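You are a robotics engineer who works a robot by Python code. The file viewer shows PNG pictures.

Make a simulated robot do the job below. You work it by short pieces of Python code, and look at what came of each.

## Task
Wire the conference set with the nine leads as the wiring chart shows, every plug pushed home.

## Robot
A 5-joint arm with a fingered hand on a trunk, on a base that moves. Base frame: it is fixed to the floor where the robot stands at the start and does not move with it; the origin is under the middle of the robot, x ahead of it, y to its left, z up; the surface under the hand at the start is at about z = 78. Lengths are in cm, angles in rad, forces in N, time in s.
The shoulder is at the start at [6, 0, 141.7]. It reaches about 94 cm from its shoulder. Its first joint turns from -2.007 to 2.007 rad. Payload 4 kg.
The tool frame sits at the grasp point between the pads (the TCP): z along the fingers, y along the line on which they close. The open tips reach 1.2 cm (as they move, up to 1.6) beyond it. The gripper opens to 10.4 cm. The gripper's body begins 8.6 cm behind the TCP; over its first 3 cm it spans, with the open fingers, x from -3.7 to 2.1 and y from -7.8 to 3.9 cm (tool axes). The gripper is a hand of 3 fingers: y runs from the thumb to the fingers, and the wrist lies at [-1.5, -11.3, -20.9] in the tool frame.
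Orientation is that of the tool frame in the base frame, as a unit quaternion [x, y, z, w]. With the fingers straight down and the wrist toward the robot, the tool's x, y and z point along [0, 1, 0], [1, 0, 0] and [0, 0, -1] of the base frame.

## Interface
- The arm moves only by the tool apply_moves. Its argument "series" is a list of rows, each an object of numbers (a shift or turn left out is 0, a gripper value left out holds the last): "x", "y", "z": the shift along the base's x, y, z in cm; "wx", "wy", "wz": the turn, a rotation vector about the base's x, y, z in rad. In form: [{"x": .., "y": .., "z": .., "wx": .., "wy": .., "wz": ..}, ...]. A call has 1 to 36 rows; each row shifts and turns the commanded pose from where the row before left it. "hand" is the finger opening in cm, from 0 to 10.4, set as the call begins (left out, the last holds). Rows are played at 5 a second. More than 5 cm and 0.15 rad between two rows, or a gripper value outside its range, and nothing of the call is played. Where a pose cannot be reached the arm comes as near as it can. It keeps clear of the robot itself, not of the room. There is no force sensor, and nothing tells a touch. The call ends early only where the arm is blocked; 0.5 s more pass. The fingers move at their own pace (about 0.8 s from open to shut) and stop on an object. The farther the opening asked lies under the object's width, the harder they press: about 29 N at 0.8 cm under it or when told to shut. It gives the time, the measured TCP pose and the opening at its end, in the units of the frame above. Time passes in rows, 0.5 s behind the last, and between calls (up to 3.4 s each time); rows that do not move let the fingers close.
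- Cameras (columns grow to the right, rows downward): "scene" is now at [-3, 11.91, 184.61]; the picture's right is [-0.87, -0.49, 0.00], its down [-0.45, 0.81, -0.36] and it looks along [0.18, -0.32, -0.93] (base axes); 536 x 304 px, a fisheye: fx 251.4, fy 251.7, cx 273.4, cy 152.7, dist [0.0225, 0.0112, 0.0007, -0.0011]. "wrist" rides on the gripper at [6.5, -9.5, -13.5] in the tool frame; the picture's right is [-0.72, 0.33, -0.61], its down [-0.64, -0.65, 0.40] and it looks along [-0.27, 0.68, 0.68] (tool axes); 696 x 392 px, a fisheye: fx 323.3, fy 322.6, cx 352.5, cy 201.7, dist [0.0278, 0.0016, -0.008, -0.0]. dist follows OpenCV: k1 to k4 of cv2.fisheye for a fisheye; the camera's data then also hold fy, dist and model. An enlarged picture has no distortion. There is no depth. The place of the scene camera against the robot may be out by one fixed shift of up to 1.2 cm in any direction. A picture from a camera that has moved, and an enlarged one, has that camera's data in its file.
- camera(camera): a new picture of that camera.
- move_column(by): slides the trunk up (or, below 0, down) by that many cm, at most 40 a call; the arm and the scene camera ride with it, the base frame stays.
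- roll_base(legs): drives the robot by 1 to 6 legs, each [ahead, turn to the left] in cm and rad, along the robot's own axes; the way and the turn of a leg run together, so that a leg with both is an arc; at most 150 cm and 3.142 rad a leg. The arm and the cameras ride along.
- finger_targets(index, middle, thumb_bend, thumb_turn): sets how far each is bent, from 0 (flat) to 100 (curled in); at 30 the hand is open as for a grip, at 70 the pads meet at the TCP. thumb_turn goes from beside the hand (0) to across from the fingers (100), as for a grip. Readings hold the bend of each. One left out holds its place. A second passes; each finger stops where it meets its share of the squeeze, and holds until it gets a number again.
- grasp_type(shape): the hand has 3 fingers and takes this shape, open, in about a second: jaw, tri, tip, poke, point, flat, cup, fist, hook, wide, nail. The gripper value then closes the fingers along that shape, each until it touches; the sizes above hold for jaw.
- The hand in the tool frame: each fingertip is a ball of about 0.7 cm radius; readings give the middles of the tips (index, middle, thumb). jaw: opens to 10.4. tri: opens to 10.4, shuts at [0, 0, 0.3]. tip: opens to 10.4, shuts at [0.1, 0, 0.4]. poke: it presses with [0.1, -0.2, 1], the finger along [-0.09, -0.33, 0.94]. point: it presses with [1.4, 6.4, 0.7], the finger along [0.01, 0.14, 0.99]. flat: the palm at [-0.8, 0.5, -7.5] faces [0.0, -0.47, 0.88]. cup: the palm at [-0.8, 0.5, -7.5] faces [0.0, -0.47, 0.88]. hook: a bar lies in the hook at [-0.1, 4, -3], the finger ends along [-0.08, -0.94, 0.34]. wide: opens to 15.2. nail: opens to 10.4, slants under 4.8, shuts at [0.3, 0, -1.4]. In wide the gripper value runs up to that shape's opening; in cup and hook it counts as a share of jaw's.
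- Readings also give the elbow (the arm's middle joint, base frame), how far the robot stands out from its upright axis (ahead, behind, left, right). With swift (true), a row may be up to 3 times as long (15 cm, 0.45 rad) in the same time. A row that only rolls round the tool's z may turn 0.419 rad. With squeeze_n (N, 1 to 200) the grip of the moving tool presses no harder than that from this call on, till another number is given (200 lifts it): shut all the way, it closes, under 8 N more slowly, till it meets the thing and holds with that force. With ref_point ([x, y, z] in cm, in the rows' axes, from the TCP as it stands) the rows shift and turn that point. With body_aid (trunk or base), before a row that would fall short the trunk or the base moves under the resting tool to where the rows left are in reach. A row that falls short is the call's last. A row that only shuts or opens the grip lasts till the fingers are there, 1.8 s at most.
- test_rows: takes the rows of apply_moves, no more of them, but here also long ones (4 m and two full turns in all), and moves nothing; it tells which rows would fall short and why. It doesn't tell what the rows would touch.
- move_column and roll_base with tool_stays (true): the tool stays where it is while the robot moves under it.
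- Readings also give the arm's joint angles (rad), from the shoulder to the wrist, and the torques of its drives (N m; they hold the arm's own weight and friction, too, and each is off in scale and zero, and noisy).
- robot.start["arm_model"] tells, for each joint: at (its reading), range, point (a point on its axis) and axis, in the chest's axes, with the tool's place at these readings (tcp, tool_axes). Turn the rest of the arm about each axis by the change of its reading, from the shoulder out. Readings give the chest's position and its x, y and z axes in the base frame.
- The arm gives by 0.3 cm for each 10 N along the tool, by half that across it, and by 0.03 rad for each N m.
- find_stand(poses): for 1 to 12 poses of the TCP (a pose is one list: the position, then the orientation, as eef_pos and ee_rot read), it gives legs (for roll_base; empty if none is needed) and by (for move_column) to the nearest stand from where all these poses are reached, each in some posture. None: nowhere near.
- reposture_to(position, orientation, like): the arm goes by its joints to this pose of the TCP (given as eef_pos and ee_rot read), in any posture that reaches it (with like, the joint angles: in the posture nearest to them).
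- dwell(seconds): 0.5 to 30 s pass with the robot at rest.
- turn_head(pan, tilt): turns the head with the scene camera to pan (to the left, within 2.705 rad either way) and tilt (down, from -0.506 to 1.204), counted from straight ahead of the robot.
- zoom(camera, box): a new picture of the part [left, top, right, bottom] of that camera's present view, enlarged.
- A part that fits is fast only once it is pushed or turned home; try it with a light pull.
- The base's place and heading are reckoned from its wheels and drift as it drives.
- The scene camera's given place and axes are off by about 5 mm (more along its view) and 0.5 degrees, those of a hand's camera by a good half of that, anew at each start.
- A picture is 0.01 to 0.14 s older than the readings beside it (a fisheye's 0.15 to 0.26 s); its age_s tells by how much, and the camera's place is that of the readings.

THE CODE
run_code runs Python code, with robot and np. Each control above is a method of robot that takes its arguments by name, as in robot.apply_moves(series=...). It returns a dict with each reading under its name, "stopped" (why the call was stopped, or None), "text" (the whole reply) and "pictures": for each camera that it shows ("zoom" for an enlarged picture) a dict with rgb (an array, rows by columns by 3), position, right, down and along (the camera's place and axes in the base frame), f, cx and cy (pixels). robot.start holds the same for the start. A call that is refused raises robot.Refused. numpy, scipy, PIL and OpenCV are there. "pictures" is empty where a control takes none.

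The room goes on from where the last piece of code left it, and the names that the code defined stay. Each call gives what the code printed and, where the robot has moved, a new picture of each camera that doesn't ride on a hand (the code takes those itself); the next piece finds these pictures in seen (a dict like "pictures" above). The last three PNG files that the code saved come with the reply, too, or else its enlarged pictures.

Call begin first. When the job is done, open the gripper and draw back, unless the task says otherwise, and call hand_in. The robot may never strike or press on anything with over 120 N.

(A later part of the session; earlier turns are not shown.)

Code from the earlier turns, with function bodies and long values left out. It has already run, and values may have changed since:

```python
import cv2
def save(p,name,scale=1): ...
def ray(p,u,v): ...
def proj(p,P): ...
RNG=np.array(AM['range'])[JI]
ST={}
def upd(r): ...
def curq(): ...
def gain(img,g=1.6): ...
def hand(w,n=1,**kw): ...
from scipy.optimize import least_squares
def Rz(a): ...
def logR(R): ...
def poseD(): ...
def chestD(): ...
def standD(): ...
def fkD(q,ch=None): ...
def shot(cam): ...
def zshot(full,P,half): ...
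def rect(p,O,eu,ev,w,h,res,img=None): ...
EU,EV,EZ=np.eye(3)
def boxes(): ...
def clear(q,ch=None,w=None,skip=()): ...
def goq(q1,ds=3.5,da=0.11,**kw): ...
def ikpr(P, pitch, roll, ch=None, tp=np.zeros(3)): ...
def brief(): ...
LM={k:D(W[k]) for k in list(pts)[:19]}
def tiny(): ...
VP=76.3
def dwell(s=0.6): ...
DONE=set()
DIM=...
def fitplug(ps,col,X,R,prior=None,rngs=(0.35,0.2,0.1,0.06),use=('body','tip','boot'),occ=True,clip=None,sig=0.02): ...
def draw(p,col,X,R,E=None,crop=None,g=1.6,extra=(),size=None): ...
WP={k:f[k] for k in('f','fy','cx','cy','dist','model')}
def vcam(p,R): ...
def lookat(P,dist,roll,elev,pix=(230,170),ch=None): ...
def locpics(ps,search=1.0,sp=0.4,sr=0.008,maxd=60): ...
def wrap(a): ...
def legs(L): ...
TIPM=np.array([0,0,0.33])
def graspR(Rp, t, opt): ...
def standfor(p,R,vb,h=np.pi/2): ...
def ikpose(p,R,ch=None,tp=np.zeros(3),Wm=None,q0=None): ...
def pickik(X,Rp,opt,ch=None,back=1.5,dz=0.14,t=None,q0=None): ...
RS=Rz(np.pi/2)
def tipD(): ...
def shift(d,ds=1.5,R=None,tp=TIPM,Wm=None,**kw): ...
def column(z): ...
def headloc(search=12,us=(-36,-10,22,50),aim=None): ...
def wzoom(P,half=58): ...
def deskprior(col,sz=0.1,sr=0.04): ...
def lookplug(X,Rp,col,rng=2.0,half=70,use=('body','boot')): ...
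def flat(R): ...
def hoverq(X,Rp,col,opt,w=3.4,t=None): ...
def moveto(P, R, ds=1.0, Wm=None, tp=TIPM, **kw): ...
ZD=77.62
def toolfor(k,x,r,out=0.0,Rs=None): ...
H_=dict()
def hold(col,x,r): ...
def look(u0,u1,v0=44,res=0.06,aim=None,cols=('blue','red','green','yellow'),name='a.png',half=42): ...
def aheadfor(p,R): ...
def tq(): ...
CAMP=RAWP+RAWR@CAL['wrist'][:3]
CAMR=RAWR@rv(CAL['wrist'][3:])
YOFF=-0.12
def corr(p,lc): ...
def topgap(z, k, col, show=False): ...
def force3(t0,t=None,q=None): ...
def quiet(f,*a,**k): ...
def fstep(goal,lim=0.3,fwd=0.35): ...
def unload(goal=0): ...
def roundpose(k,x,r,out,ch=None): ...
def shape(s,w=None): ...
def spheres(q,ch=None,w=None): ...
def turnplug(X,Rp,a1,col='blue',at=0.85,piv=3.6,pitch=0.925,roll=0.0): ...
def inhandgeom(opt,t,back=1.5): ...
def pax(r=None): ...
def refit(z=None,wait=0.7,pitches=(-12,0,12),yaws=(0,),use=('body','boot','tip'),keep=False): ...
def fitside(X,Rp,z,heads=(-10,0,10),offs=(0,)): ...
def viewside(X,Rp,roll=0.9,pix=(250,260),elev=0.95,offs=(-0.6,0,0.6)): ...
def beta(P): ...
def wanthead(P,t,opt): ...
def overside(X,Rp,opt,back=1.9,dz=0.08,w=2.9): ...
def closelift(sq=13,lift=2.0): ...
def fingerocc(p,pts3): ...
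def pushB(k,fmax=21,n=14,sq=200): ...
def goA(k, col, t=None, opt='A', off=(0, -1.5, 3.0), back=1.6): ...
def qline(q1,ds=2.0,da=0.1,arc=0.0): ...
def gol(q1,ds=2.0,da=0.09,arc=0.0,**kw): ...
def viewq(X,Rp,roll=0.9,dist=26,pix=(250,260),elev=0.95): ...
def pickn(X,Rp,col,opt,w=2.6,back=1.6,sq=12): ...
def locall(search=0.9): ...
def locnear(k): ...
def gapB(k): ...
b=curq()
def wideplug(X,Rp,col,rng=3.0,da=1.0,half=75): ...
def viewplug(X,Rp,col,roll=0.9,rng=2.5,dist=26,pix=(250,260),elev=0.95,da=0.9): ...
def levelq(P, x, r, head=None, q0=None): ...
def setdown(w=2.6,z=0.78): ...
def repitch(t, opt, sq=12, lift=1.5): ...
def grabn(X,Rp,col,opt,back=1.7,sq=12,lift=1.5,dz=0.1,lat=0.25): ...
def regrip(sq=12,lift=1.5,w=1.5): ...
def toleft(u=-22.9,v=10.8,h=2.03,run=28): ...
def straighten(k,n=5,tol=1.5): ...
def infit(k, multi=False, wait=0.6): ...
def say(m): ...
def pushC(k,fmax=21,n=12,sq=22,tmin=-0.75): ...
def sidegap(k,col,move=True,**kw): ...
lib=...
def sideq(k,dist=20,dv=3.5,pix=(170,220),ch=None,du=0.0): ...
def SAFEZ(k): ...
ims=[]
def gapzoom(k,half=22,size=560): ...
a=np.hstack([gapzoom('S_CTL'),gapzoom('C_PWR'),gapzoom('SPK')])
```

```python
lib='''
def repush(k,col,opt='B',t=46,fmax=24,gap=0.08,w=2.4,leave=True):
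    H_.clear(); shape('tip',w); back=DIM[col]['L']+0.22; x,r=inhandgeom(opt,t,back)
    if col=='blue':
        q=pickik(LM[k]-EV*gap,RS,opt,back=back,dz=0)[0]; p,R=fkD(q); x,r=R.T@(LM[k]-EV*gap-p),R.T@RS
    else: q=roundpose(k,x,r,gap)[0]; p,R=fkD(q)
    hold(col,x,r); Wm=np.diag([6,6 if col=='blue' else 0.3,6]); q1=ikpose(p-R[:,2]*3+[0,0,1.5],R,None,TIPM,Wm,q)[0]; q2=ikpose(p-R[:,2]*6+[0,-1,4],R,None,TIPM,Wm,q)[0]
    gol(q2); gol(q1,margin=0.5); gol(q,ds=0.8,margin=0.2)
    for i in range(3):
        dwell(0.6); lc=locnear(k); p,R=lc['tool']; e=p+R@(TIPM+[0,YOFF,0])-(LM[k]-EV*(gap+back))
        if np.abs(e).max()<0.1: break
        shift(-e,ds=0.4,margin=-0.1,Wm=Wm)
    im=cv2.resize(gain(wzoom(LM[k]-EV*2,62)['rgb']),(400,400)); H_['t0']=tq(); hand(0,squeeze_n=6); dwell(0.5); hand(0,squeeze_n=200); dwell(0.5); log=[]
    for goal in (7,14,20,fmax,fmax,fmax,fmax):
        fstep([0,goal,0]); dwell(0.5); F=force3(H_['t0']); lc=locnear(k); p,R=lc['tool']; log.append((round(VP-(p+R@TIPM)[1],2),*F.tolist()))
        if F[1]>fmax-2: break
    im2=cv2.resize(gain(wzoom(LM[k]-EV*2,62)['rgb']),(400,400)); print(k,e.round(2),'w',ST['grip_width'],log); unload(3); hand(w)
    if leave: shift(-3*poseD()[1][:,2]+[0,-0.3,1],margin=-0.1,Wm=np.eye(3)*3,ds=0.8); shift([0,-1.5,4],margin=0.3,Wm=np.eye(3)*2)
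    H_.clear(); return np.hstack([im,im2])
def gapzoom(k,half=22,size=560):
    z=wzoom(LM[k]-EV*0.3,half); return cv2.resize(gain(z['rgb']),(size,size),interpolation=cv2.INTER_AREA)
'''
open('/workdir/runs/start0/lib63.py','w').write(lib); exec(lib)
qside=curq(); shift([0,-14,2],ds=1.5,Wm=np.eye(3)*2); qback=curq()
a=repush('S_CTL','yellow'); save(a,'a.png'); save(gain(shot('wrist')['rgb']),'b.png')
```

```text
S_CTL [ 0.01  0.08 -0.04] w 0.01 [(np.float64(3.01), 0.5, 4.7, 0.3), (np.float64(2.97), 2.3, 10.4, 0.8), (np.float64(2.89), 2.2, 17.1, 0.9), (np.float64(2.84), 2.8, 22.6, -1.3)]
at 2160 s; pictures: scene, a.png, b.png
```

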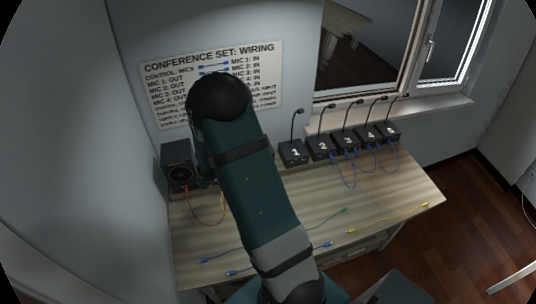

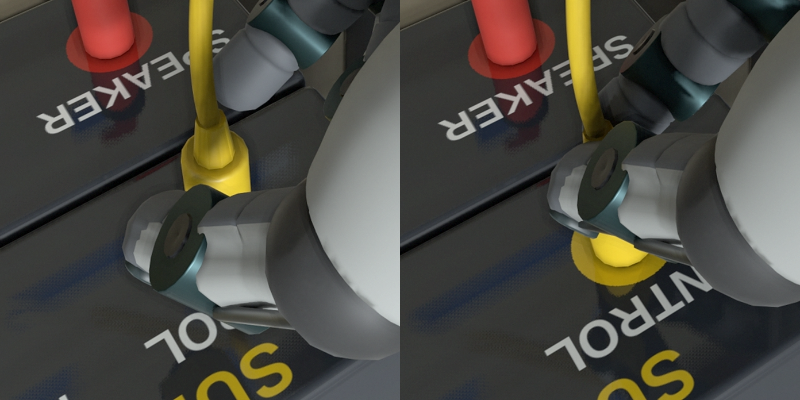

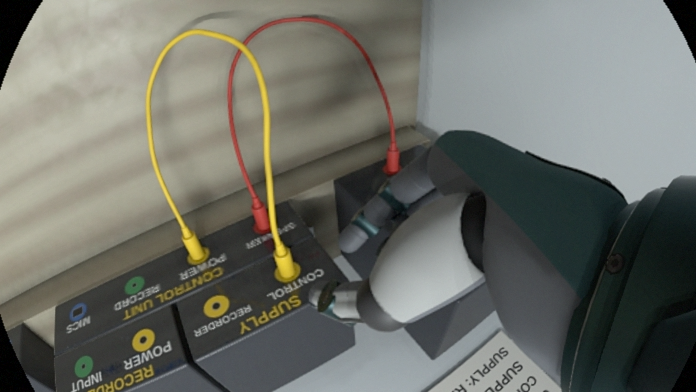

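```python
shift([5,0,2],Wm=np.eye(3)*2); a=repush('C_PWR','yellow'); shift([0,-3,8],Wm=np.eye(3)*2); gol(qback); gol(qside,margin=0.8); dwell(0.8)
save(a,'a.png'); save(np.hstack([gapzoom('S_CTL'),gapzoom('C_PWR')]),'b.png')
```

```text
C_PWR [ 0.   -0.07 -0.01] w 0.0 [(np.float64(3.12), 0.6, 4.2, 1.4), (np.float64(3.06), 6.1, 12.3, -0.3), (np.float64(2.99), 6.8, 18.3, 0.1), (np.float64(2.91), 4.8, 21.1, 0.6), (np.float64(2.73), 9.9, 22.0, -2.2), (np.float64(1.52), -0.2, -0.8, -1.4), (np.float64(1.11), -0.0, 0.8, -0.5)]
at 2193 s; pictures: scene, a.png, b.png
```

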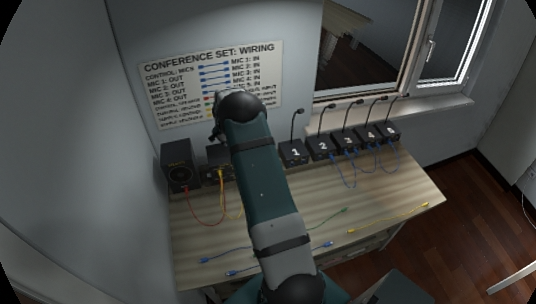

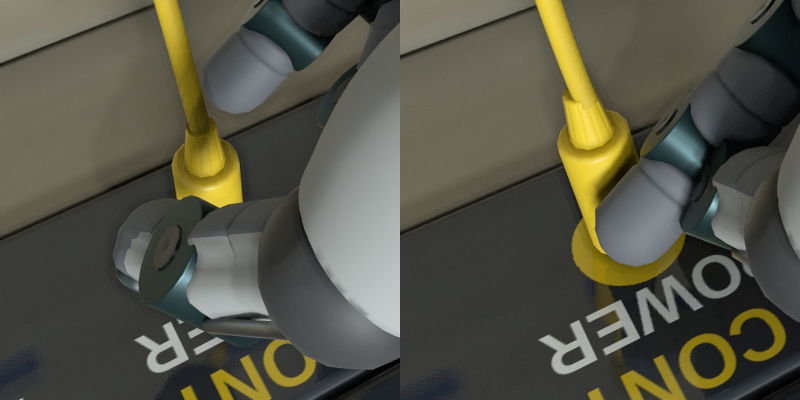

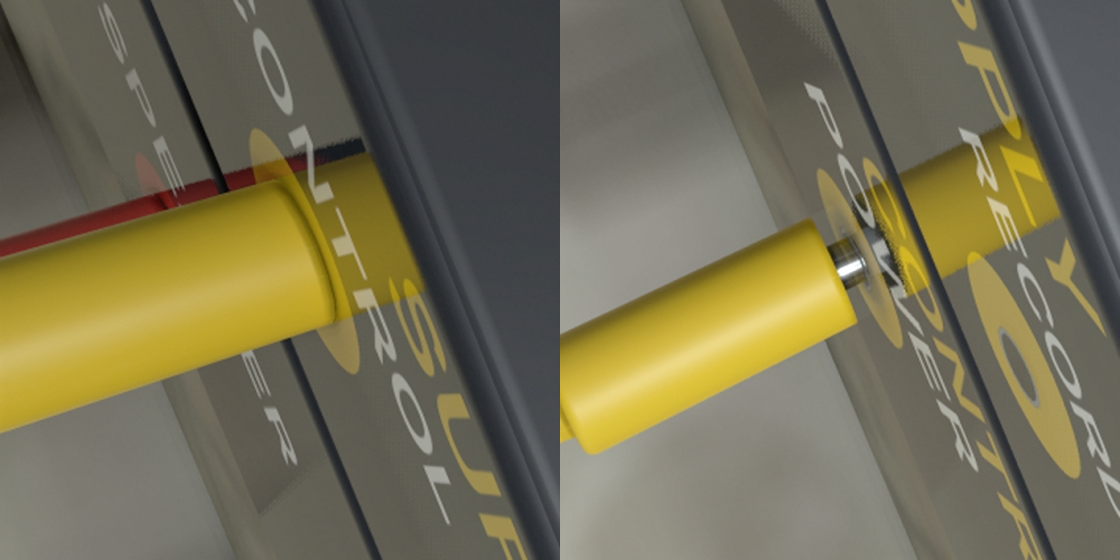

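```python
lib='''
def regrab(k,col,gap,opt='B',t=33,back=1.9,w=2.6,sh='nail'):
    H_.clear(); shape(sh,w); upd(robot.finger_targets(middle=100)); x,r=inhandgeom(opt,t,back); q=roundpose(k,x,r,gap)[0]; p,R=fkD(q)
    hold(col,x,r); Wm=np.diag([6,0.3,6]); q1=ikpose(p-R[:,2]*3+[0,0,1.0],R,None,TIPM,Wm,q)[0]; q2=ikpose(p-R[:,2]*6+[0,-1,4],R,None,TIPM,Wm,q)[0]
    gol(q2); gol(q1,margin=0.5); dwell(0.6); lc=locnear(k); off=(lambda a,b:a[0]+a[1]@TIPM-b[0]-b[1]@TIPM)(lc['tool'],fkD(curq()))
    gol(ikpose(p-off,R,None,TIPM,Wm,q)[0],ds=0.7,margin=0.0)
    for i in range(3):
        dwell(0.6); lc=locnear(k); p,R=lc['tool']; e=p+R@(TIPM+[0,YOFF-0.15,0])-(LM[k]-EV*(gap+back))
        if np.abs(e).max()<0.1: break
        shift(-e,ds=0.4,margin=-0.2,Wm=Wm)
    print('centred',e.round(2)); H_['x']=R.T@(LM[k]-EV*gap-p); z=corr(wzoom(LM[k]-EV*1.8,62),lc); H_['t0']=tq()
    return draw(z,col,LM[k]-EV*gap,RS,crop=4.0,size=480)
'''
open('/workdir/runs/start0/lib64.py','w').write(lib); exec(lib)
k='C_PWR'; DONE.discard(k); gol(qback); shift([6,0,0],Wm=np.eye(3)*2); im=regrab(k,'yellow',0.45); save(im,'a.png'); print(clear(curq(),skip=('tip',)))
```

```text
centred [-0.01 -0.05  0.08]
(1.86, 'mid', 'stack')
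at 2210 s; pictures: scene, a.png
```

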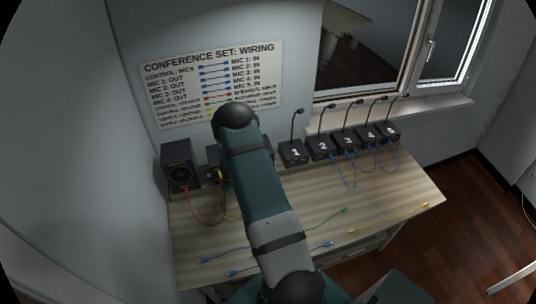

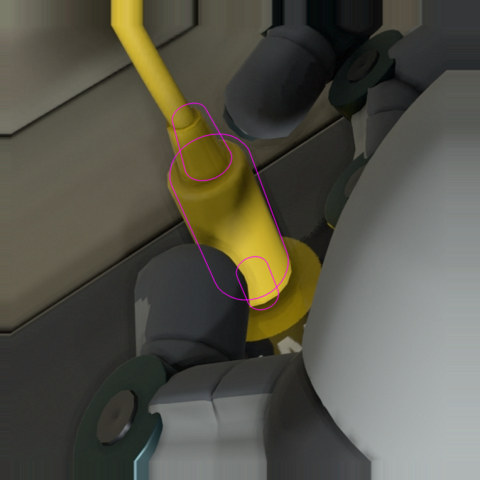

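```python
hand(0,squeeze_n=5); dwell(0.8); hand(0,squeeze_n=12); m=infit(k,True); say(m); m=pushC(k,fmax=17,sq=22); save(m['im'],'a.png')
```

```text
gap 0.22 ang [5.  2.7] pinch [ 0.03 -2.54  0.05] F [ 2.   1.2 -0.2] 53 52 w 0.69
 push
   (0.21, -2.32, 5.0, 3.0, 1.9, 1.1, 0.4, 0.69)
   (0.22, -2.33, 4.0, 3.0, -0.2, 0.8, -0.4, 0.65)
   (0.21, -2.34, 2.0, 1.0, -1.2, 1.3, 1.8, 0.65)
   (0.21, -2.25, 1.0, -1.0, -0.6, 6.4, 2.9, 0.53)
   (0.02, -2.26, -1.0, -0.0, -1.7, 9.0, 0.7, 0.53)
   (-0.04, -2.19, 0.0, 0.0, -0.0, 12.3, -1.8, 0.57)
   (-0.06, -2.1, 0.0, 1.0, -0.0, 16.3, -2.6, 0.6)
at 2223 s; pictures: scene, a.png
```

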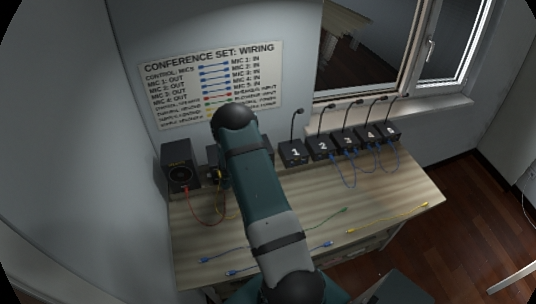

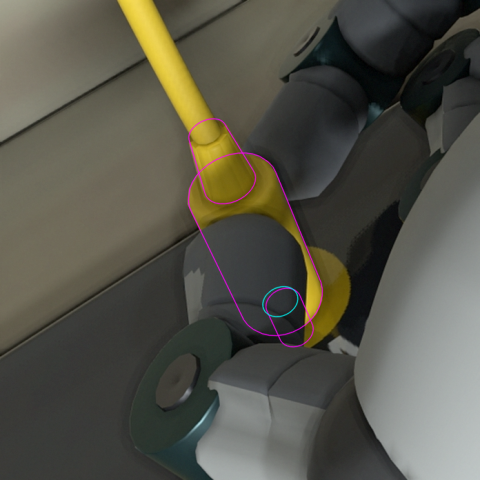

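```python
lib='''
def release(w=2.6):
    fstep([0,4,0]); dwell(0.5); hand(0,squeeze_n=5); hand(w); shift(-3*poseD()[1][:,2]+[0,-0.3,0.5],margin=-0.3,Wm=np.eye(3)*3,ds=0.7); shift([0,-1.5,4],margin=0.0,Wm=np.eye(3)*2); H_.clear()
'''
open('/workdir/runs/start0/lib65.py','w').write(lib); exec(lib)
release(); shift([0,-3,8],Wm=np.eye(3)*2); gol(qback); gol(qside,margin=0.8); dwell(0.8); save(np.hstack([gapzoom('S_CTL'),gapzoom('C_PWR')]),'a.png')
```

```text
at 2237 s; pictures: scene, a.png
```

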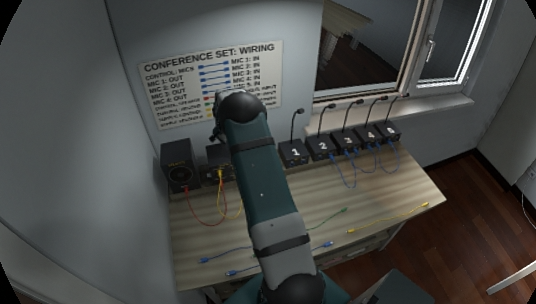

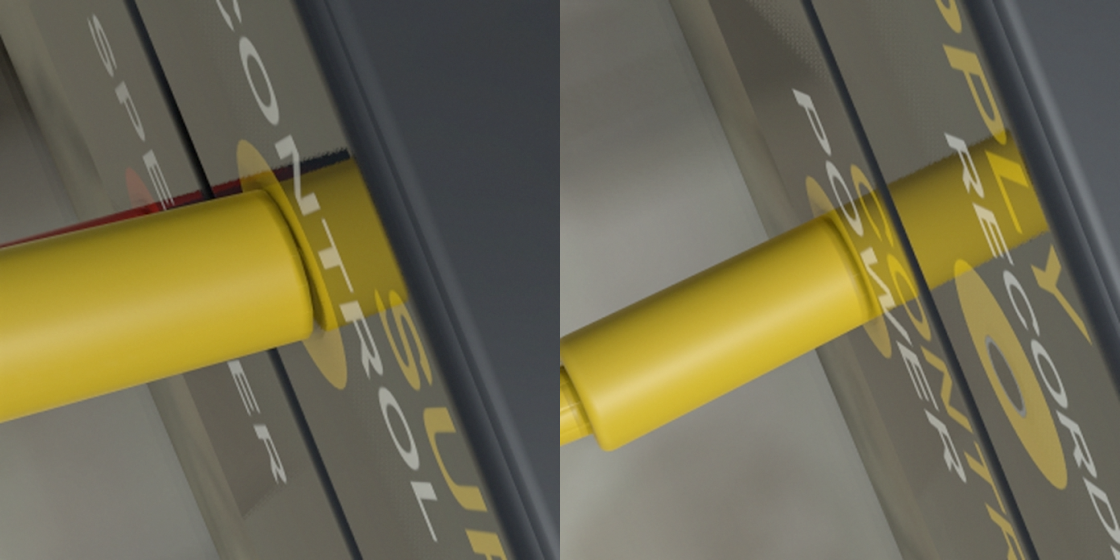

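```python
DONE|={'S_CTL','C_PWR'}; gol(qback); shape('tip',3.0); column(128); gol(ikpr([-10,52,94],1.0,0.0,tp=TIPM))
Xa,Ra,im=viewplug(np.array([-7.3,48.1,ZD+.6]),Rz(np.radians(4)),'blue',rng=1.5,da=0.2,roll=0.0); save(im,'a.png'); save(gain(shot('wrist')['rgb']),'b.png')
print([round(np.degrees(wanthead(Xa,t,'B'))) for t in (44,48,52)],pickik(Xa,Ra,'B')); brief()
```

```text
plug [-7.23 47.93 78.19] heading 4.3 seed 0.91 106 98 0.062
[19, 21, 23] (array([ 0.885,  1.353,  2.23 , -1.206, -0.666]), np.float64(3.1633120001902264e-13), np.float64(25.326614807942146), array([0., 0., 0.]))
t 2249.2 tcp [-7.71 44.03 87.53] q [ 1.042  1.133  2.512 -1.309 -0.005] w 3.24 stand [-22.506  10.478   2.014] z 128.55
at 2249 s; pictures: scene, a.png, b.png
```

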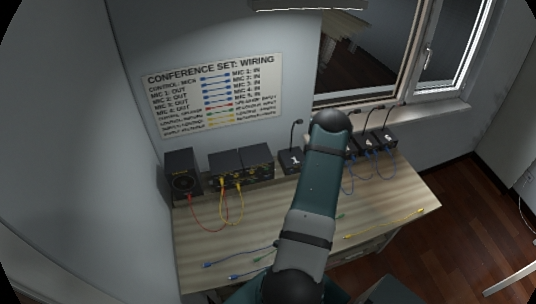

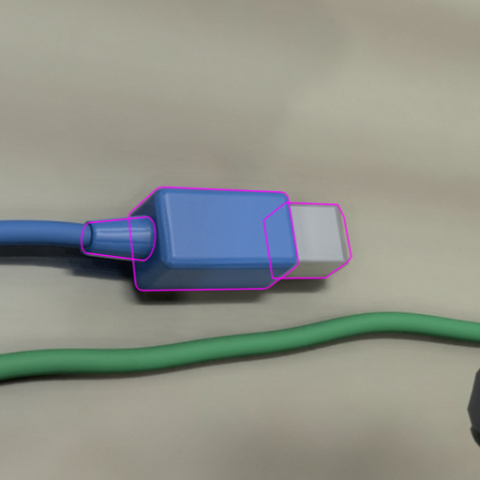

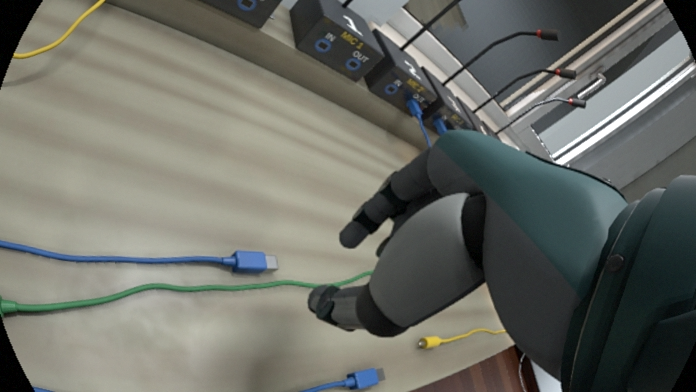

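```python
lib='''
def pickb(X,Rp,opt='B',w=2.6,back=1.8,dz=0.16,sq=13,lift=1.5,lat=0.0):
    H_.clear(); Rf=flat(Rp); shape('tip',w); qg,qv,qh=hoverq(X,Rf,'blue',opt,w); gol(qh); gol(qv)
    X,Rp,z,info=quiet(lookplug,X,Rf,'blue',rng=1.0); Rf=flat(Rp); qg,e,tt,_=pickik(X,Rf,opt,back=back,dz=dz); p,R=fkD(qg); P=p+R@TIPM+R[:,1]*lat; ly=lat*(R[:,1]@Rf[:,1])
    moveto(P+[0,0,1.7],R,margin=0.3); dwell(0.6); X,Rp,z,info=quiet(lookplug,X,Rf,'blue',rng=0.5); Rf=flat(Rp); p,R_=z['tool']; e=(p+R_@(TIPM+[0,YOFF,0])-X)@Rf-np.array([-back,ly,dz+0.3])
    shift(-Rf@(e*[1,1,0]),ds=0.5,margin=0.0,skip=('tip',)); shift([0,0,-e[2]],ds=0.5,margin=-0.1,skip=('tip',)); dwell(0.5); t0=tq(); log=[]
    for i in range(6):
        shift([0,0,-0.13],margin=-0.4,skip=('tip',)); dwell(0.5); F=force3(t0); log.append(F[2])
        if F[2]<-1.6: break
    X,Rp,z,info=quiet(lookplug,X,Rp,'blue',rng=0.4); p,R=z['tool']; Rf=flat(Rp); T=(p+z['tips'][[0,2]]@R.T-X)@Rf
    print('t',round(tt),'Fz',np.array(log),'tips',T[0].round(2),T[1].round(2),info['n'],info['rms']); ims=[draw(z,'blue',X,Rp,info['E'][0],crop=3.6,size=480)]
    hold('blue',R.T@(X-p),R.T@Rf); shift([0,0,0.08],margin=-0.4,skip=('tip',)); hand(0,squeeze_n=5); dwell(0.8); hand(0,squeeze_n=sq); shift([0,0,lift],ds=0.5,margin=-0.3,skip=('tip',))
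    ims.append(refit(pitches=(-5,5))); return ims
'''
open('/workdir/runs/start0/lib66.py','w').write(lib); exec(lib)
ims=pickb(Xa,Ra,w=2.4,lat=0.25); save(np.hstack(ims),'a.png'); save(gain(shot('wrist')['rgb']),'b.png')
```

```text
grasp t 25.3 err 0.0 hover [ 2.  -1.   2.4] 0.92 clear (1.46, 'f', 'desk')
t 26 Fz [-0.4 -4.7] tips [-0.82  2.4   0.28] [-0.98 -1.6   0.39] 24 0.11
inhand t 24 skew 1.4 twist -0.1 dx [ 0.99 -0.02  0.06] tips [-1.88  1.15  0.19] [-1.88 -1.15  0.42] w 0.44 42 39 0.142
at 2267 s; pictures: scene, a.png, b.png
```

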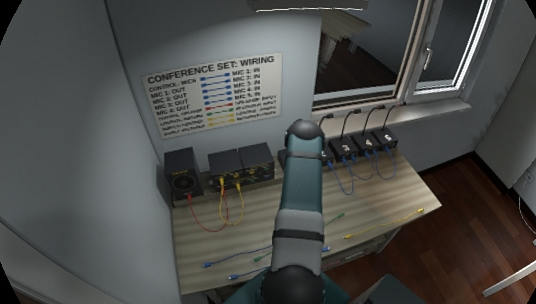

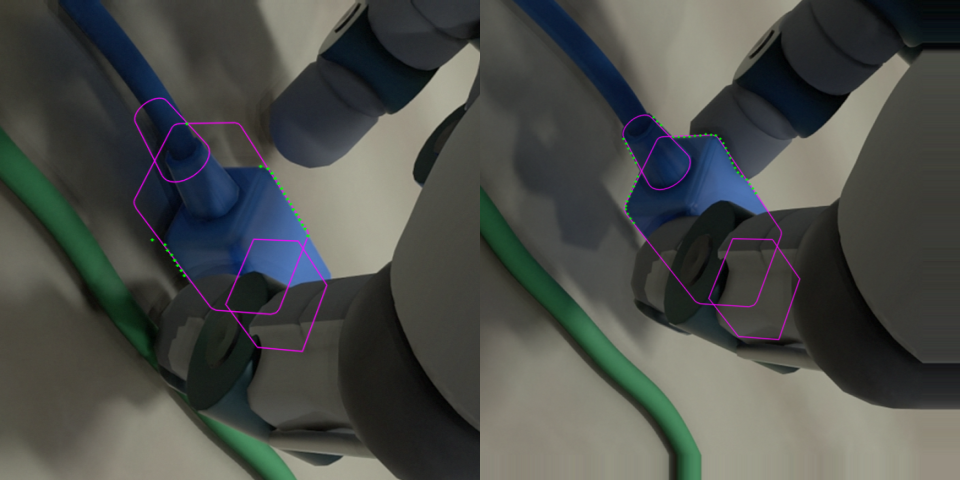

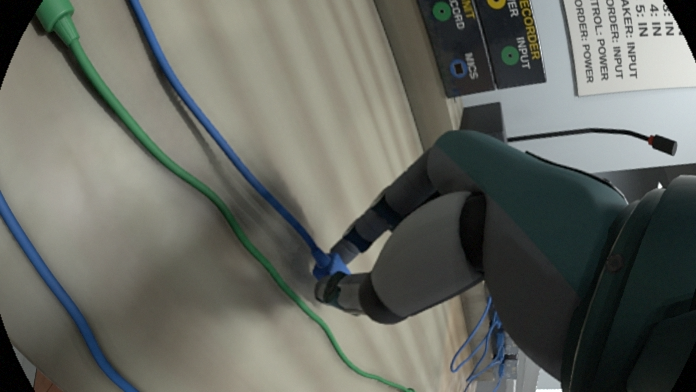

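```python
t_=open('/workdir/runs/start0/lib66.py').read()
t_=t_.replace("X,Rp,z,info=quiet(lookplug,X,Rf,'blue',rng=0.5)","X,Rp,z,info=trackplug(X,Rf,'blue')").replace("X,Rp,z,info=quiet(lookplug,X,Rp,'blue',rng=0.4)","X,Rp,z,info=trackplug(X,Rp,'blue')")
t_+='''
def trackplug(X,Rp,col,wait=0.6):
    dwell(wait); z=wzoom(X-Rp[:,0]*1.2,70); X0=X.copy(); R0=flat(Rp); dp=deskprior(col)
    X,Rp,info=fitplug([z],col,X,Rp,lambda X,R:np.r_[dp(X,R),(X-X0)[:2]/0.3,logR(R0.T@R)[2]/0.05],rngs=(0.35,0.2,0.1,0.06),use=('body','boot'))
    return X,Rp,z,info
'''
open('/workdir/runs/start0/lib67.py','w').write(t_); exec(t_)
x,r=H_['x'],H_['r']; P=np.array([2,54,80.0]); h=wanthead(P+[1.8,0,-1.8],48,'B'); q=levelq(P,x,r,h-0.08); print(np.degrees(h),fkD(q)[1][2,1]); gol(q,ds=0.8,da=0.04,margin=0.3)
X1,R1=setdown(w=2.8); Xa,Ra,im=viewplug(X1,R1,'blue',rng=1.5,da=0.4,roll=0.0); save(im,'a.png'); print(pickik(Xa,Ra,'B',back=1.8))
```

```text
12.000000000000002 -0.2442465893825033
set down [-0.1 -4.5]
plug [ 3.94 53.63 78.24] heading 6.6 seed 0.95 105 96 0.05
(array([ 1.026,  1.373,  1.996, -1.131, -0.935]), np.float64(5.262222907243722e-14), np.float64(39.19896394083863), array([ 0., -0.,  0.]))
at 2282 s; pictures: scene, a.png
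```

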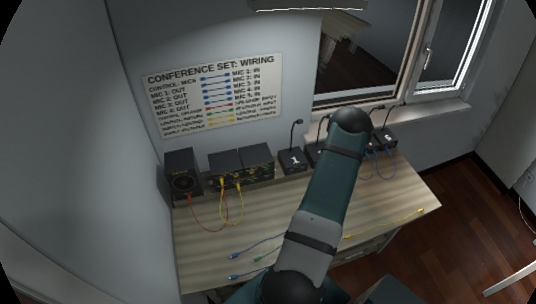

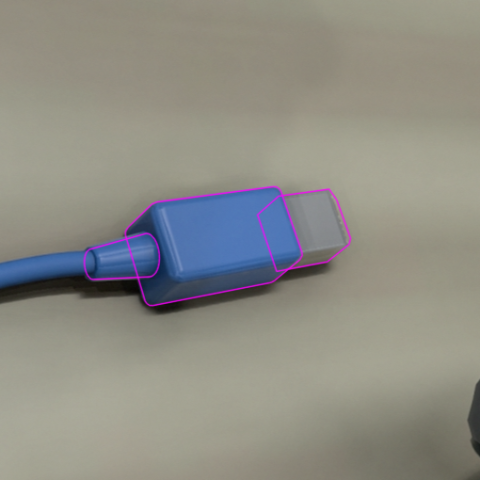

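```python
X1,R1=turnplug(Xa,Ra,np.radians(21),piv=4.5); hand(2.8)
Xa,Ra,im=viewplug(Xa+Ra[:,1]*0.5,Ra@Rz(0.1),'blue',rng=1.5,da=0.3,roll=0.0); save(im,'a.png'); print(pickik(Xa,Ra,'B',back=1.8))
```

```text
plug [ 3.6  54.73 78.23] heading 18.0 seed 0.95 104 99 0.048
(array([ 0.992,  1.571,  1.912, -1.523, -1.257]), np.float64(2.6598380210203038e-12), np.float64(61.62343421510822), array([-0., -0., -0.]))
at 2292 s; pictures: scene, a.png
```

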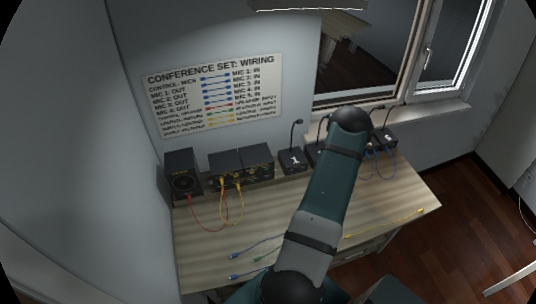

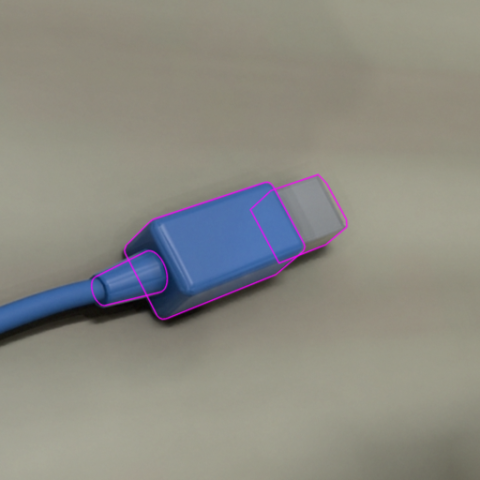

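```python
R=graspR(Ra,np.radians(47),'B'); d=aheadfor(Xa-1.8*Ra[:,0]-R@TIPM,R); print(d); shift([0,0,4]); legs([[d,0]]); headloc(search=2); column(122)
Xa,Ra,im=viewplug(Xa,Ra,'blue',rng=1.0,da=0.1,roll=-0.3); ims=pickb(Xa,Ra,w=2.8,back=1.85,sq=15); save(np.hstack(ims),'a.png')
```

```text
-6.186965585252757
headloc (17.3, 0, 0.0, 0.2, 0.0) 55 55 0.04 moved [ 0.087 -0.12   0.001] stand [-19.921   5.261   2.014]
plug [ 3.75 54.59 78.22] heading 17.9 seed 0.94 105 102 0.054
grasp t 47.9 err 0.0 hover [ 0.  -1.   2.4] 0.94 clear (1.04, 'f', 'desk')
t 50 Fz [-0.1 -0.4 -1.3 -2.3] tips [-1.66  2.05  0.09] [-1.84 -1.68  0.2 ] 44 0.062
inhand t 49 skew -0.3 twist -0.5 dx [-0.04  0.14  0.01] tips [-1.75  1.31  0.07] [-1.72 -1.29  0.15] w 1.75 30 28 0.045
at 2317 s; pictures: scene, a.png
```

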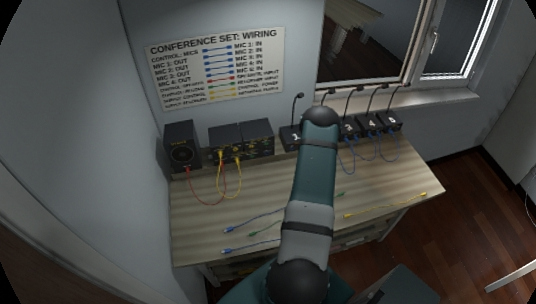

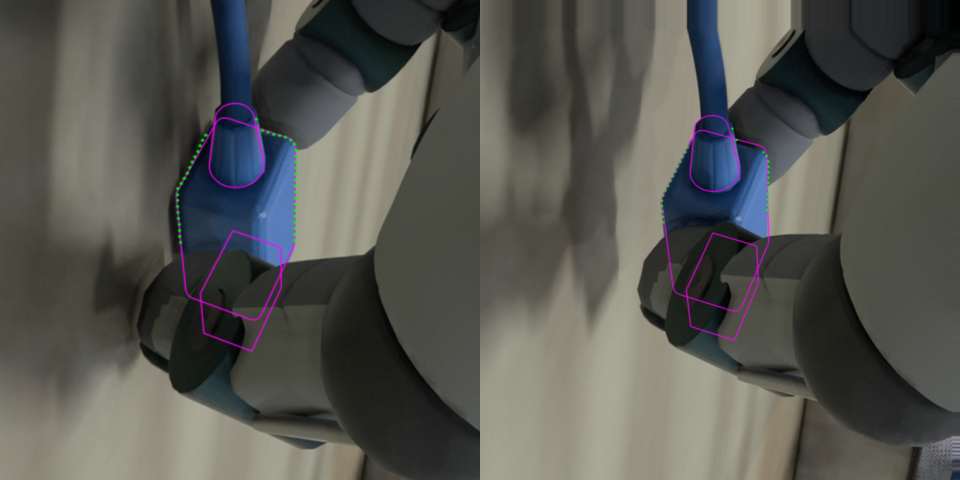

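```python
t_=open('/workdir/runs/start0/lib45.py').read().replace("ST['grip_width']<1.5","ST['grip_width']<2.0")
t_+='''
def hangup(P1,P2,ztop=124):
    # pinch line upright, then up till the lead hangs
    shift([-1,0,5],ds=1.0,margin=0.3); gol(ikpr(np.r_[P1,89],0.66,-2.95,tp=TIPM),ds=1.2,da=0.07)
    c=chestD()[0][2]; d=min(143-c,ztop-89); gol(ikpr(np.r_[P2,89+(ztop-89-d)*0.5],0.66,-2.95,tp=TIPM),ds=1.2,da=0.05); upd(robot.move_column(by=float(d)))
    gol(ikpr(np.r_[P2,ztop],0.5,-2.95,tp=TIPM),ds=1.0,da=0.05)
'''
open('/workdir/runs/start0/lib68.py','w').write(t_); exec(t_)
hangup([-1,56],[-6,56]); dwell(2); im=refit(pitches=(-5,5)); save(im,'a.png'); save(gain(shot('wrist')['rgb']),'b.png'); brief()
```

```text
inhand t 49 skew -0.6 twist -0.2 dx [ 0.05 -0.05 -0.02] tips [-1.61  1.22  0.05] [-1.81 -1.3   0.15] w 1.44 34 34 0.087
t 2334.6 tcp [ -6.26  55.65 123.96] q [ 0.745  0.627  2.543 -1.096 -2.951] w 1.44 stand [-19.959   5.249   2.014] z 143.09
at 2336 s; pictures: scene, a.png, b.png
```

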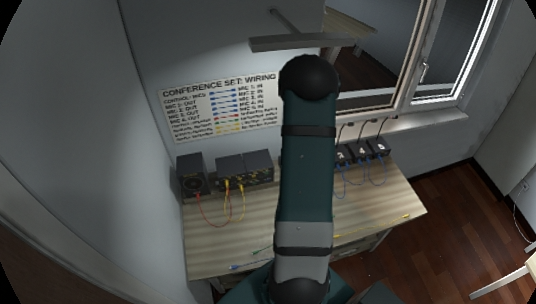

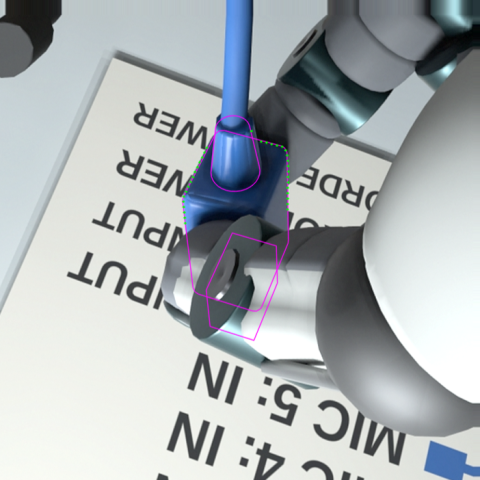

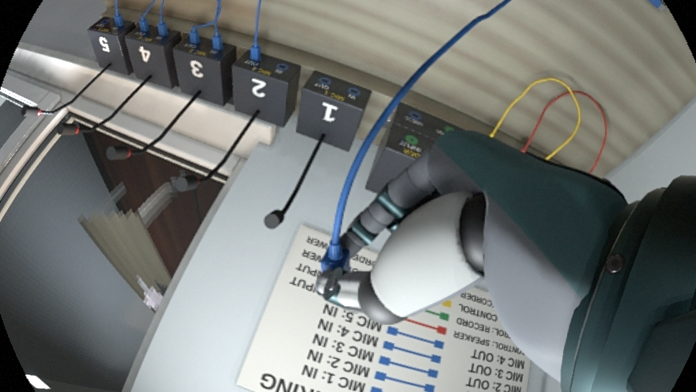

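```python
k='M2I'; x,r=H_['x'],H_['r']
for kk in ('M2I','M1O'):
    p,R=toolfor(kk,x,r,0.8); print(kk,[np.round(standfor(p,R,vb),1) for vb in (10,12)])
p,R=toolfor(k,x,r,0.8); us=standfor(p,R,11.5)[0]
legs([[-14,0]]); s=standD(); h=np.arctan2(0.5-s[1],us-s[0])
a=curq(); a[0]=0.2; legs([[0,-0.6]]); goq(a,da=0.05); legs([[0,-0.6]]); a[0]=-0.5; goq(a,da=0.05); legs([[0,wrap(h-standD()[2])]]); a[0]=-0.9; goq(a,da=0.05)
legs([[45,0]]); 
try: headloc(aim=[35,VP,86])
except RuntimeError as e: print(e)
brief(); print(us,ST['grip_width']); tiny()
```

```text
M2I [array([ 68.7,  61.2, 100.3]), array([ 66.7,  58.3, 100.3])]
M1O [array([ 60.3,  61.2, 100.3]), array([ 58.3,  58.3, 100.3])]
headloc (15.5, 4.9, 2.5, -2.4, -0.05) 72 72 0.07 moved [1.649 2.891 0.052] stand [31.984 -0.896  0.125]
t 2363.1 tcp [ 64.84  39.42 123.99] q [-0.894  0.623  2.541 -1.087 -2.955] w 1.44 stand [31.984 -0.896  0.125] z 143.19
67.22083058113444 1.44
at 2364 s; pictures: scene, t.png
```

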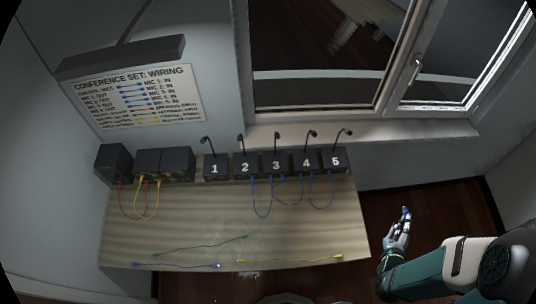

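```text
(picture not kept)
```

```python
s=standD(); d=np.array([us,0.5])-s[:2]; legs([[0,wrap(np.arctan2(d[1],d[0])-s[2])],[np.linalg.norm(d),0]]); legs([[0,wrap(np.pi/2-standD()[2])]])
a=curq(); a[0]=-0.2; goq(a,da=0.05); headloc(aim=[25,VP,86],us=(-10,12,32,52)); s=standD(); d=np.array([us,11.5])-s[:2]; a=np.clip(np.arctan2(d[1],d[0]),np.pi/2-0.3,np.pi/2+0.3)
legs([[0,wrap(a-s[2])],[d[1]/np.sin(a),0]]); headloc(search=4,aim=[25,VP,86],us=(-10,12,32,52)); brief()
im=refit(pitches=(-5,5)); x,r=H_['x'],H_['r']; p,R=toolfor(k,x,r,0.8); print(standfor(p,R,standD()[1],standD()[2])); TV,PL=look(-40,40,34,res=0.07)
```

```text
headloc (16.1, 5.4, -2.5, -0.8, 0.04) 61 61 0.05 moved [-0.316  0.085 -0.036] stand [65.433  0.236  1.584]
headloc (16.7, 2.2, 0.0, -0.0, -0.01) 64 64 0.05 moved [-0.033  0.086  0.003] stand [67.188 11.373  1.413]
t 2387.4 tcp [ 68.15  65.51 124.02] q [-0.199  0.627  2.532 -1.082 -2.958] w 1.31 stand [67.188 11.373  1.413] z 143.09
inhand t 40 skew -0.0 twist -0.4 dx [0.15 0.03 0.18] tips [-1.85  1.29  0.07] [-1.88 -1.23  0.23] w 1.19 34 34 0.051
(np.float64(75.63802683274899), np.float64(67.86574879392633), np.float64(102.690784063178))
blue [ 0.7 37.9] 0
blue [-37.3  37.7] 178
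green [14.6 50.7] 10
green [-26.5  42.6] -172
yellow [12.8 39.9] 176
at 2393 s; pictures: scene, a.png
```

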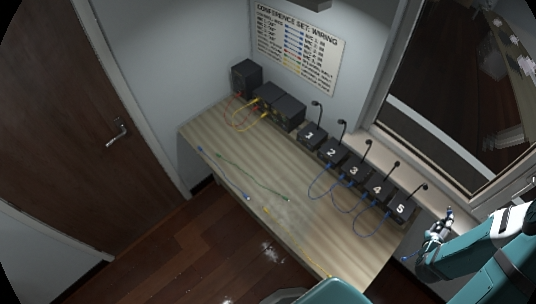

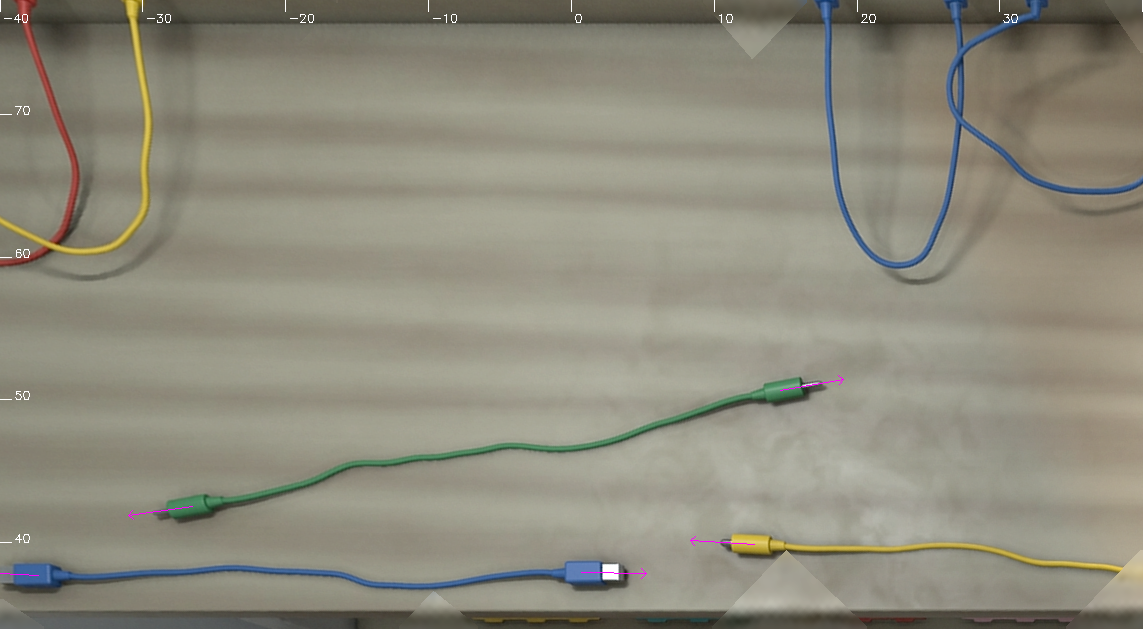

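```python
gol(ikpr([30,52,124],0.5,-2.95,tp=TIPM),ds=1.5,da=0.04); gol(ikpr([14,58,124],0.5,-2.95,tp=TIPM),ds=1.2,da=0.04); upd(robot.move_column(by=-10.0,tool_stays=True)); refit(pitches=(-5,5))
x0,r0_=inhandgeom('B',49,1.85); q=levelq(np.array([8,64,122.]),x0,r0_,q0=ikpr([8,64,122],0.55,-1.1,tp=TIPM)); print(q.round(2),clear(q)); gol(q,ds=1.0,da=0.06)
for i in range(3): dwell(1.5); im=refit(pitches=(-6,0,6))
save(im,'a.png'); f=shot('scene'); P=tipD(); save(gain(zshot(f,[P[0],P[1]-8,88],40)['rgb']),'b.png'); save(gain(shot('wrist')['rgb']),'c.png'); brief()
```

```text
inhand t 45 skew -0.0 twist 0.1 dx [-0.07  0.01 -0.16] tips [-1.8   1.27  0.07] [-1.8 -1.2  0.3] w 1.34 33 31 0.059
[-1.1   0.89  1.42 -0.19 -1.09] (14.51, 'tip', 'head')
inhand t 32 skew -0.0 twist 0.1 dx [0.01 0.   0.43] tips [-1.84  1.27  0.06] [-1.79 -1.2   0.28] w 1.34 39 30 0.101
inhand t 32 skew 0.0 twist 0.0 dx [ 0.   -0.    0.01] tips [-1.84  1.27  0.05] [-1.8  -1.2   0.28] w 1.34 39 30 0.105
inhand t 32 skew 0.0 twist 0.1 dx [-0.  0.  0.] tips [-1.84  1.27  0.05] [-1.8  -1.2   0.28] w 1.34 40 31 0.125
t 2420.3 tcp [  8.07  63.86 122.33] q [-1.101  0.888  1.422 -0.187 -1.093] w 1.34 stand [67.147 11.37   1.413] z 140.14
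at 2420 s; pictures: scene, a.png, b.png, c.png
```

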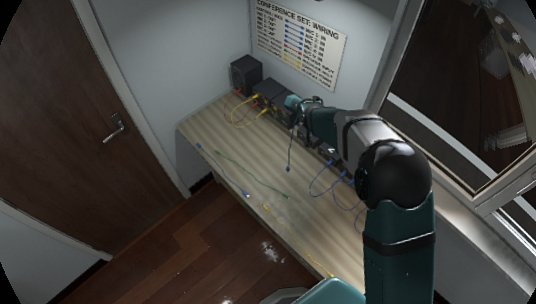

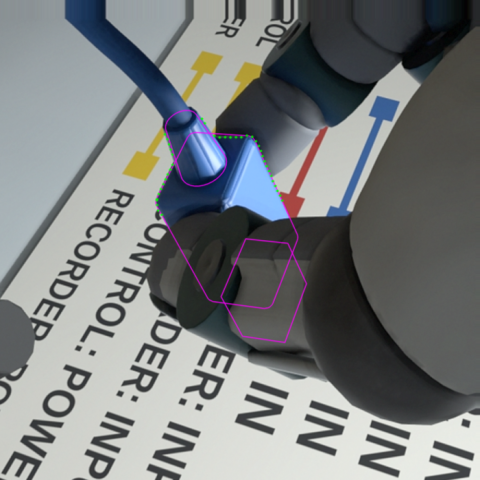

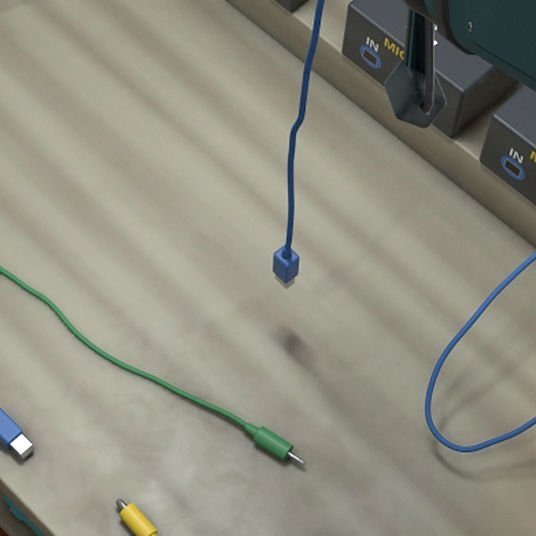

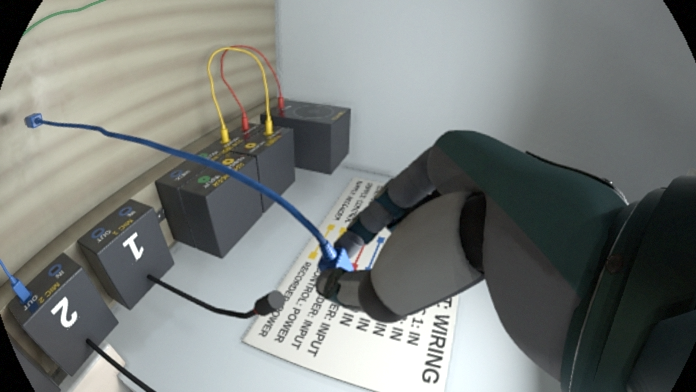

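```python
def tri(pts):
    A=np.zeros((3,3)); b=np.zeros(3)
    for c,d in pts: d=d/np.linalg.norm(d); M=np.eye(3)-np.outer(d,d); A+=M; b+=M@c
    return np.linalg.solve(A,b)
f=shot('scene'); zs=zshot(f,[P[0],P[1]-8,88],40); w=shot('wrist')
Pf=tri([(zs['position'],ray(zs,286,266)),(w['position'],ray(w,33,121))]); print(Pf.round(1))
z1=zshot(f,Pf,10); z2=wzoom(Pf,18); save(np.hstack([gain(z1['rgb']),cv2.resize(gain(z2['rgb']),(536,536))]),'a.png')
for nm,z in (('head',z1),('wrist',z2)): print(nm,[(proj(z,Pf+e)-proj(z,Pf)).round(0) for e in (EU,EV,EZ)])
```

```text
[ 7.9 58.9 84.4]
head [array([12., 11.]), array([ 12., -10.]), array([ 1., -9.])]
wrist [array([-111.,   17.]), array([57., 73.]), array([42.,  9.])]
at 2420 s; pictures: a.png
```

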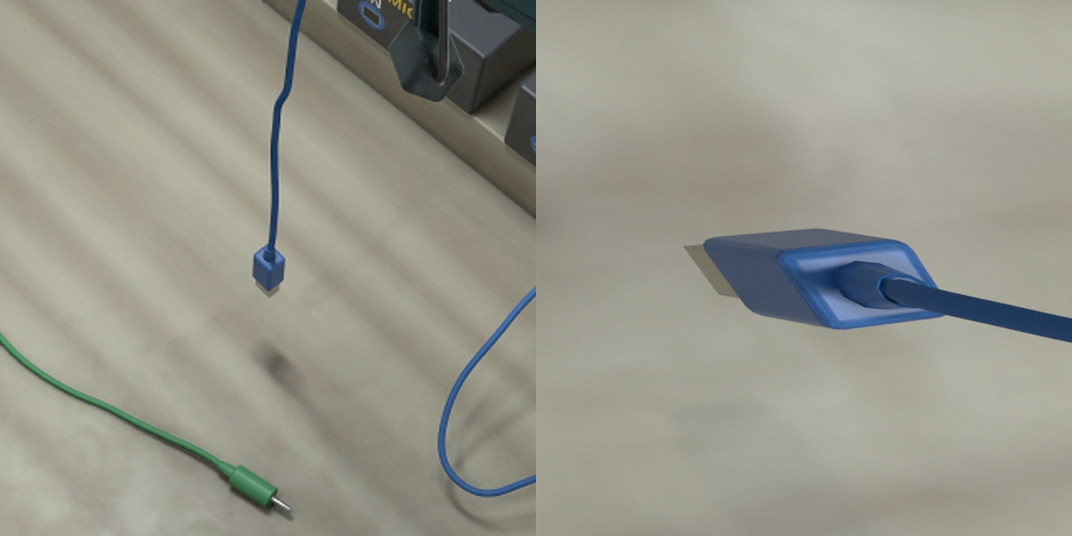

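```python
lib='''
def pr(P,pitch=0.55,roll=-1.09): return ikpr(np.array(P,float),pitch,roll,tp=TIPM)
def lay2(u,v,zt,P2,zc=118):
    gol(pr([u,v,zt+3.5]),ds=0.5,da=0.02); dwell(8); gol(pr([u,v-0.3,zt-0.4]),ds=0.4); gol(pr([u,v-7,zt-5]),ds=0.6); gol(pr([u,v-13,zt-12]),ds=0.8)
    upd(robot.move_column(by=-10.0)); upd(robot.move_column(by=float(zc-chestD()[0][2]),tool_stays=True)); gol(pr(P2),ds=0.8)
'''
open('/workdir/runs/start0/lib69.py','w').write(lib); exec(lib)
lay2(2,70,118.2,[9,60,88]); dwell(1); im=refit(pitches=(-6,0,6)); f=shot('scene'); save(im,'a.png'); save(gain(zshot(f,[4,57,79],44)['rgb']),'b.png'); save(gain(shot('wrist')['rgb']),'c.png'); brief()
```

```text
inhand t 33 skew -0.1 twist -0.3 dx [-0.02 -0.01 -0.05] tips [-1.83  1.28  0.06] [-1.76 -1.35  0.23] w 1.34 41 38 0.085
t 2453.1 tcp [ 9.06 59.77 88.17] q [-1.138  1.075  1.487 -0.44  -1.091] w 1.34 stand [67.102 11.313  1.413] z 118.12
at 2453 s; pictures: scene, a.png, b.png, c.png
```

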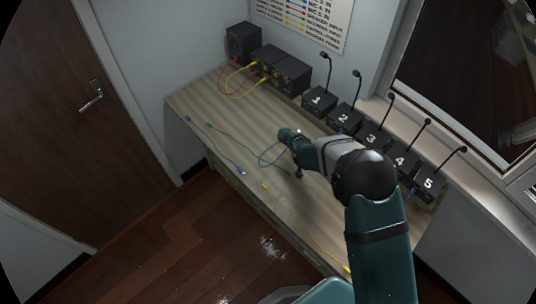

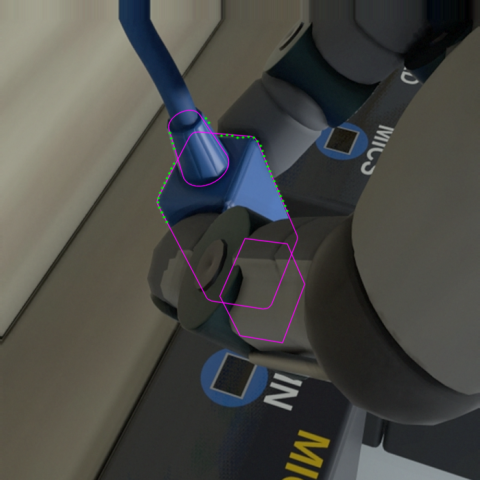

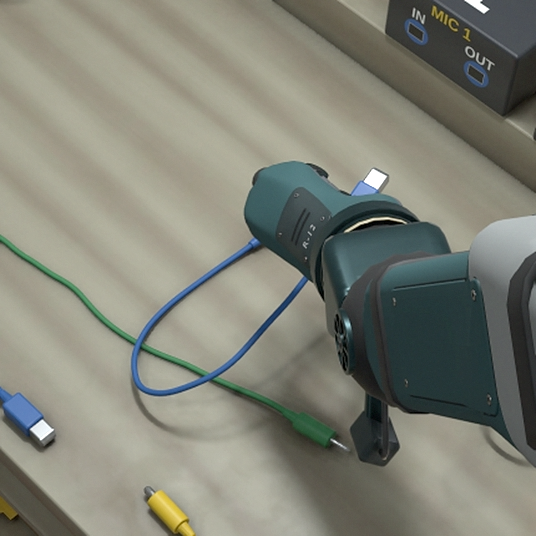

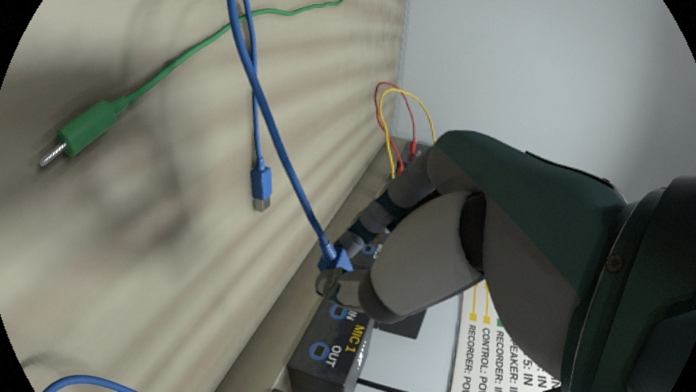

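```python
lib='''
def repitchb(P,t,opt='B',sq=14,lift=1.5,fz=4.0):
    x,r=inhandgeom(opt,t,1.8); gol(levelq(np.r_[P,ZD+2.6],x,r),ds=0.8,da=0.05); hand(0,squeeze_n=5)
    shift([0,0,ZD+1.35-tipD()[2]],ds=0.4,margin=-0.1,skip=('tip',)); dwell(0.5); t0=tq(); log=[]
    for i in range(8):
        shift([0,0,-0.14],margin=-0.4,skip=('tip',)); dwell(0.5); F=force3(t0); log.append(F[2])
        if F[2]<-fz: break
    print('Fz',np.array(log),'z',round(tipD()[2]-ZD,2)); hand(0,squeeze_n=sq); shift([0,0,lift],ds=0.5,margin=-0.4,skip=('tip',))
    o=H_['r'].T@(TIPM-H_['x']); x,r=inhandgeom(opt,t,-o[0]); H_['x'],H_['r'],H_['r0']=x-r[:,2]*o[2],r,r.copy()
    return refit(pitches=(-14,-7,0,5))
'''
open('/workdir/runs/start0/lib70.py','w').write(lib); exec(lib)
im=repitchb([9,65],51); save(im,'a.png'); save(gain(shot('wrist')['rgb']),'b.png')
```

```text
Fz [ 0.3  0.8 -0.5 -0.6 -1.5 -3.8 -7. ] z 0.77
inhand t 50 skew -0.2 twist -0.5 dx [-0.01 -0.09  0.1 ] tips [-1.75  1.22 -0.02] [-1.92 -1.24  0.2 ] w 1.32 32 31 0.134
at 2468 s; pictures: scene, a.png, b.png
```

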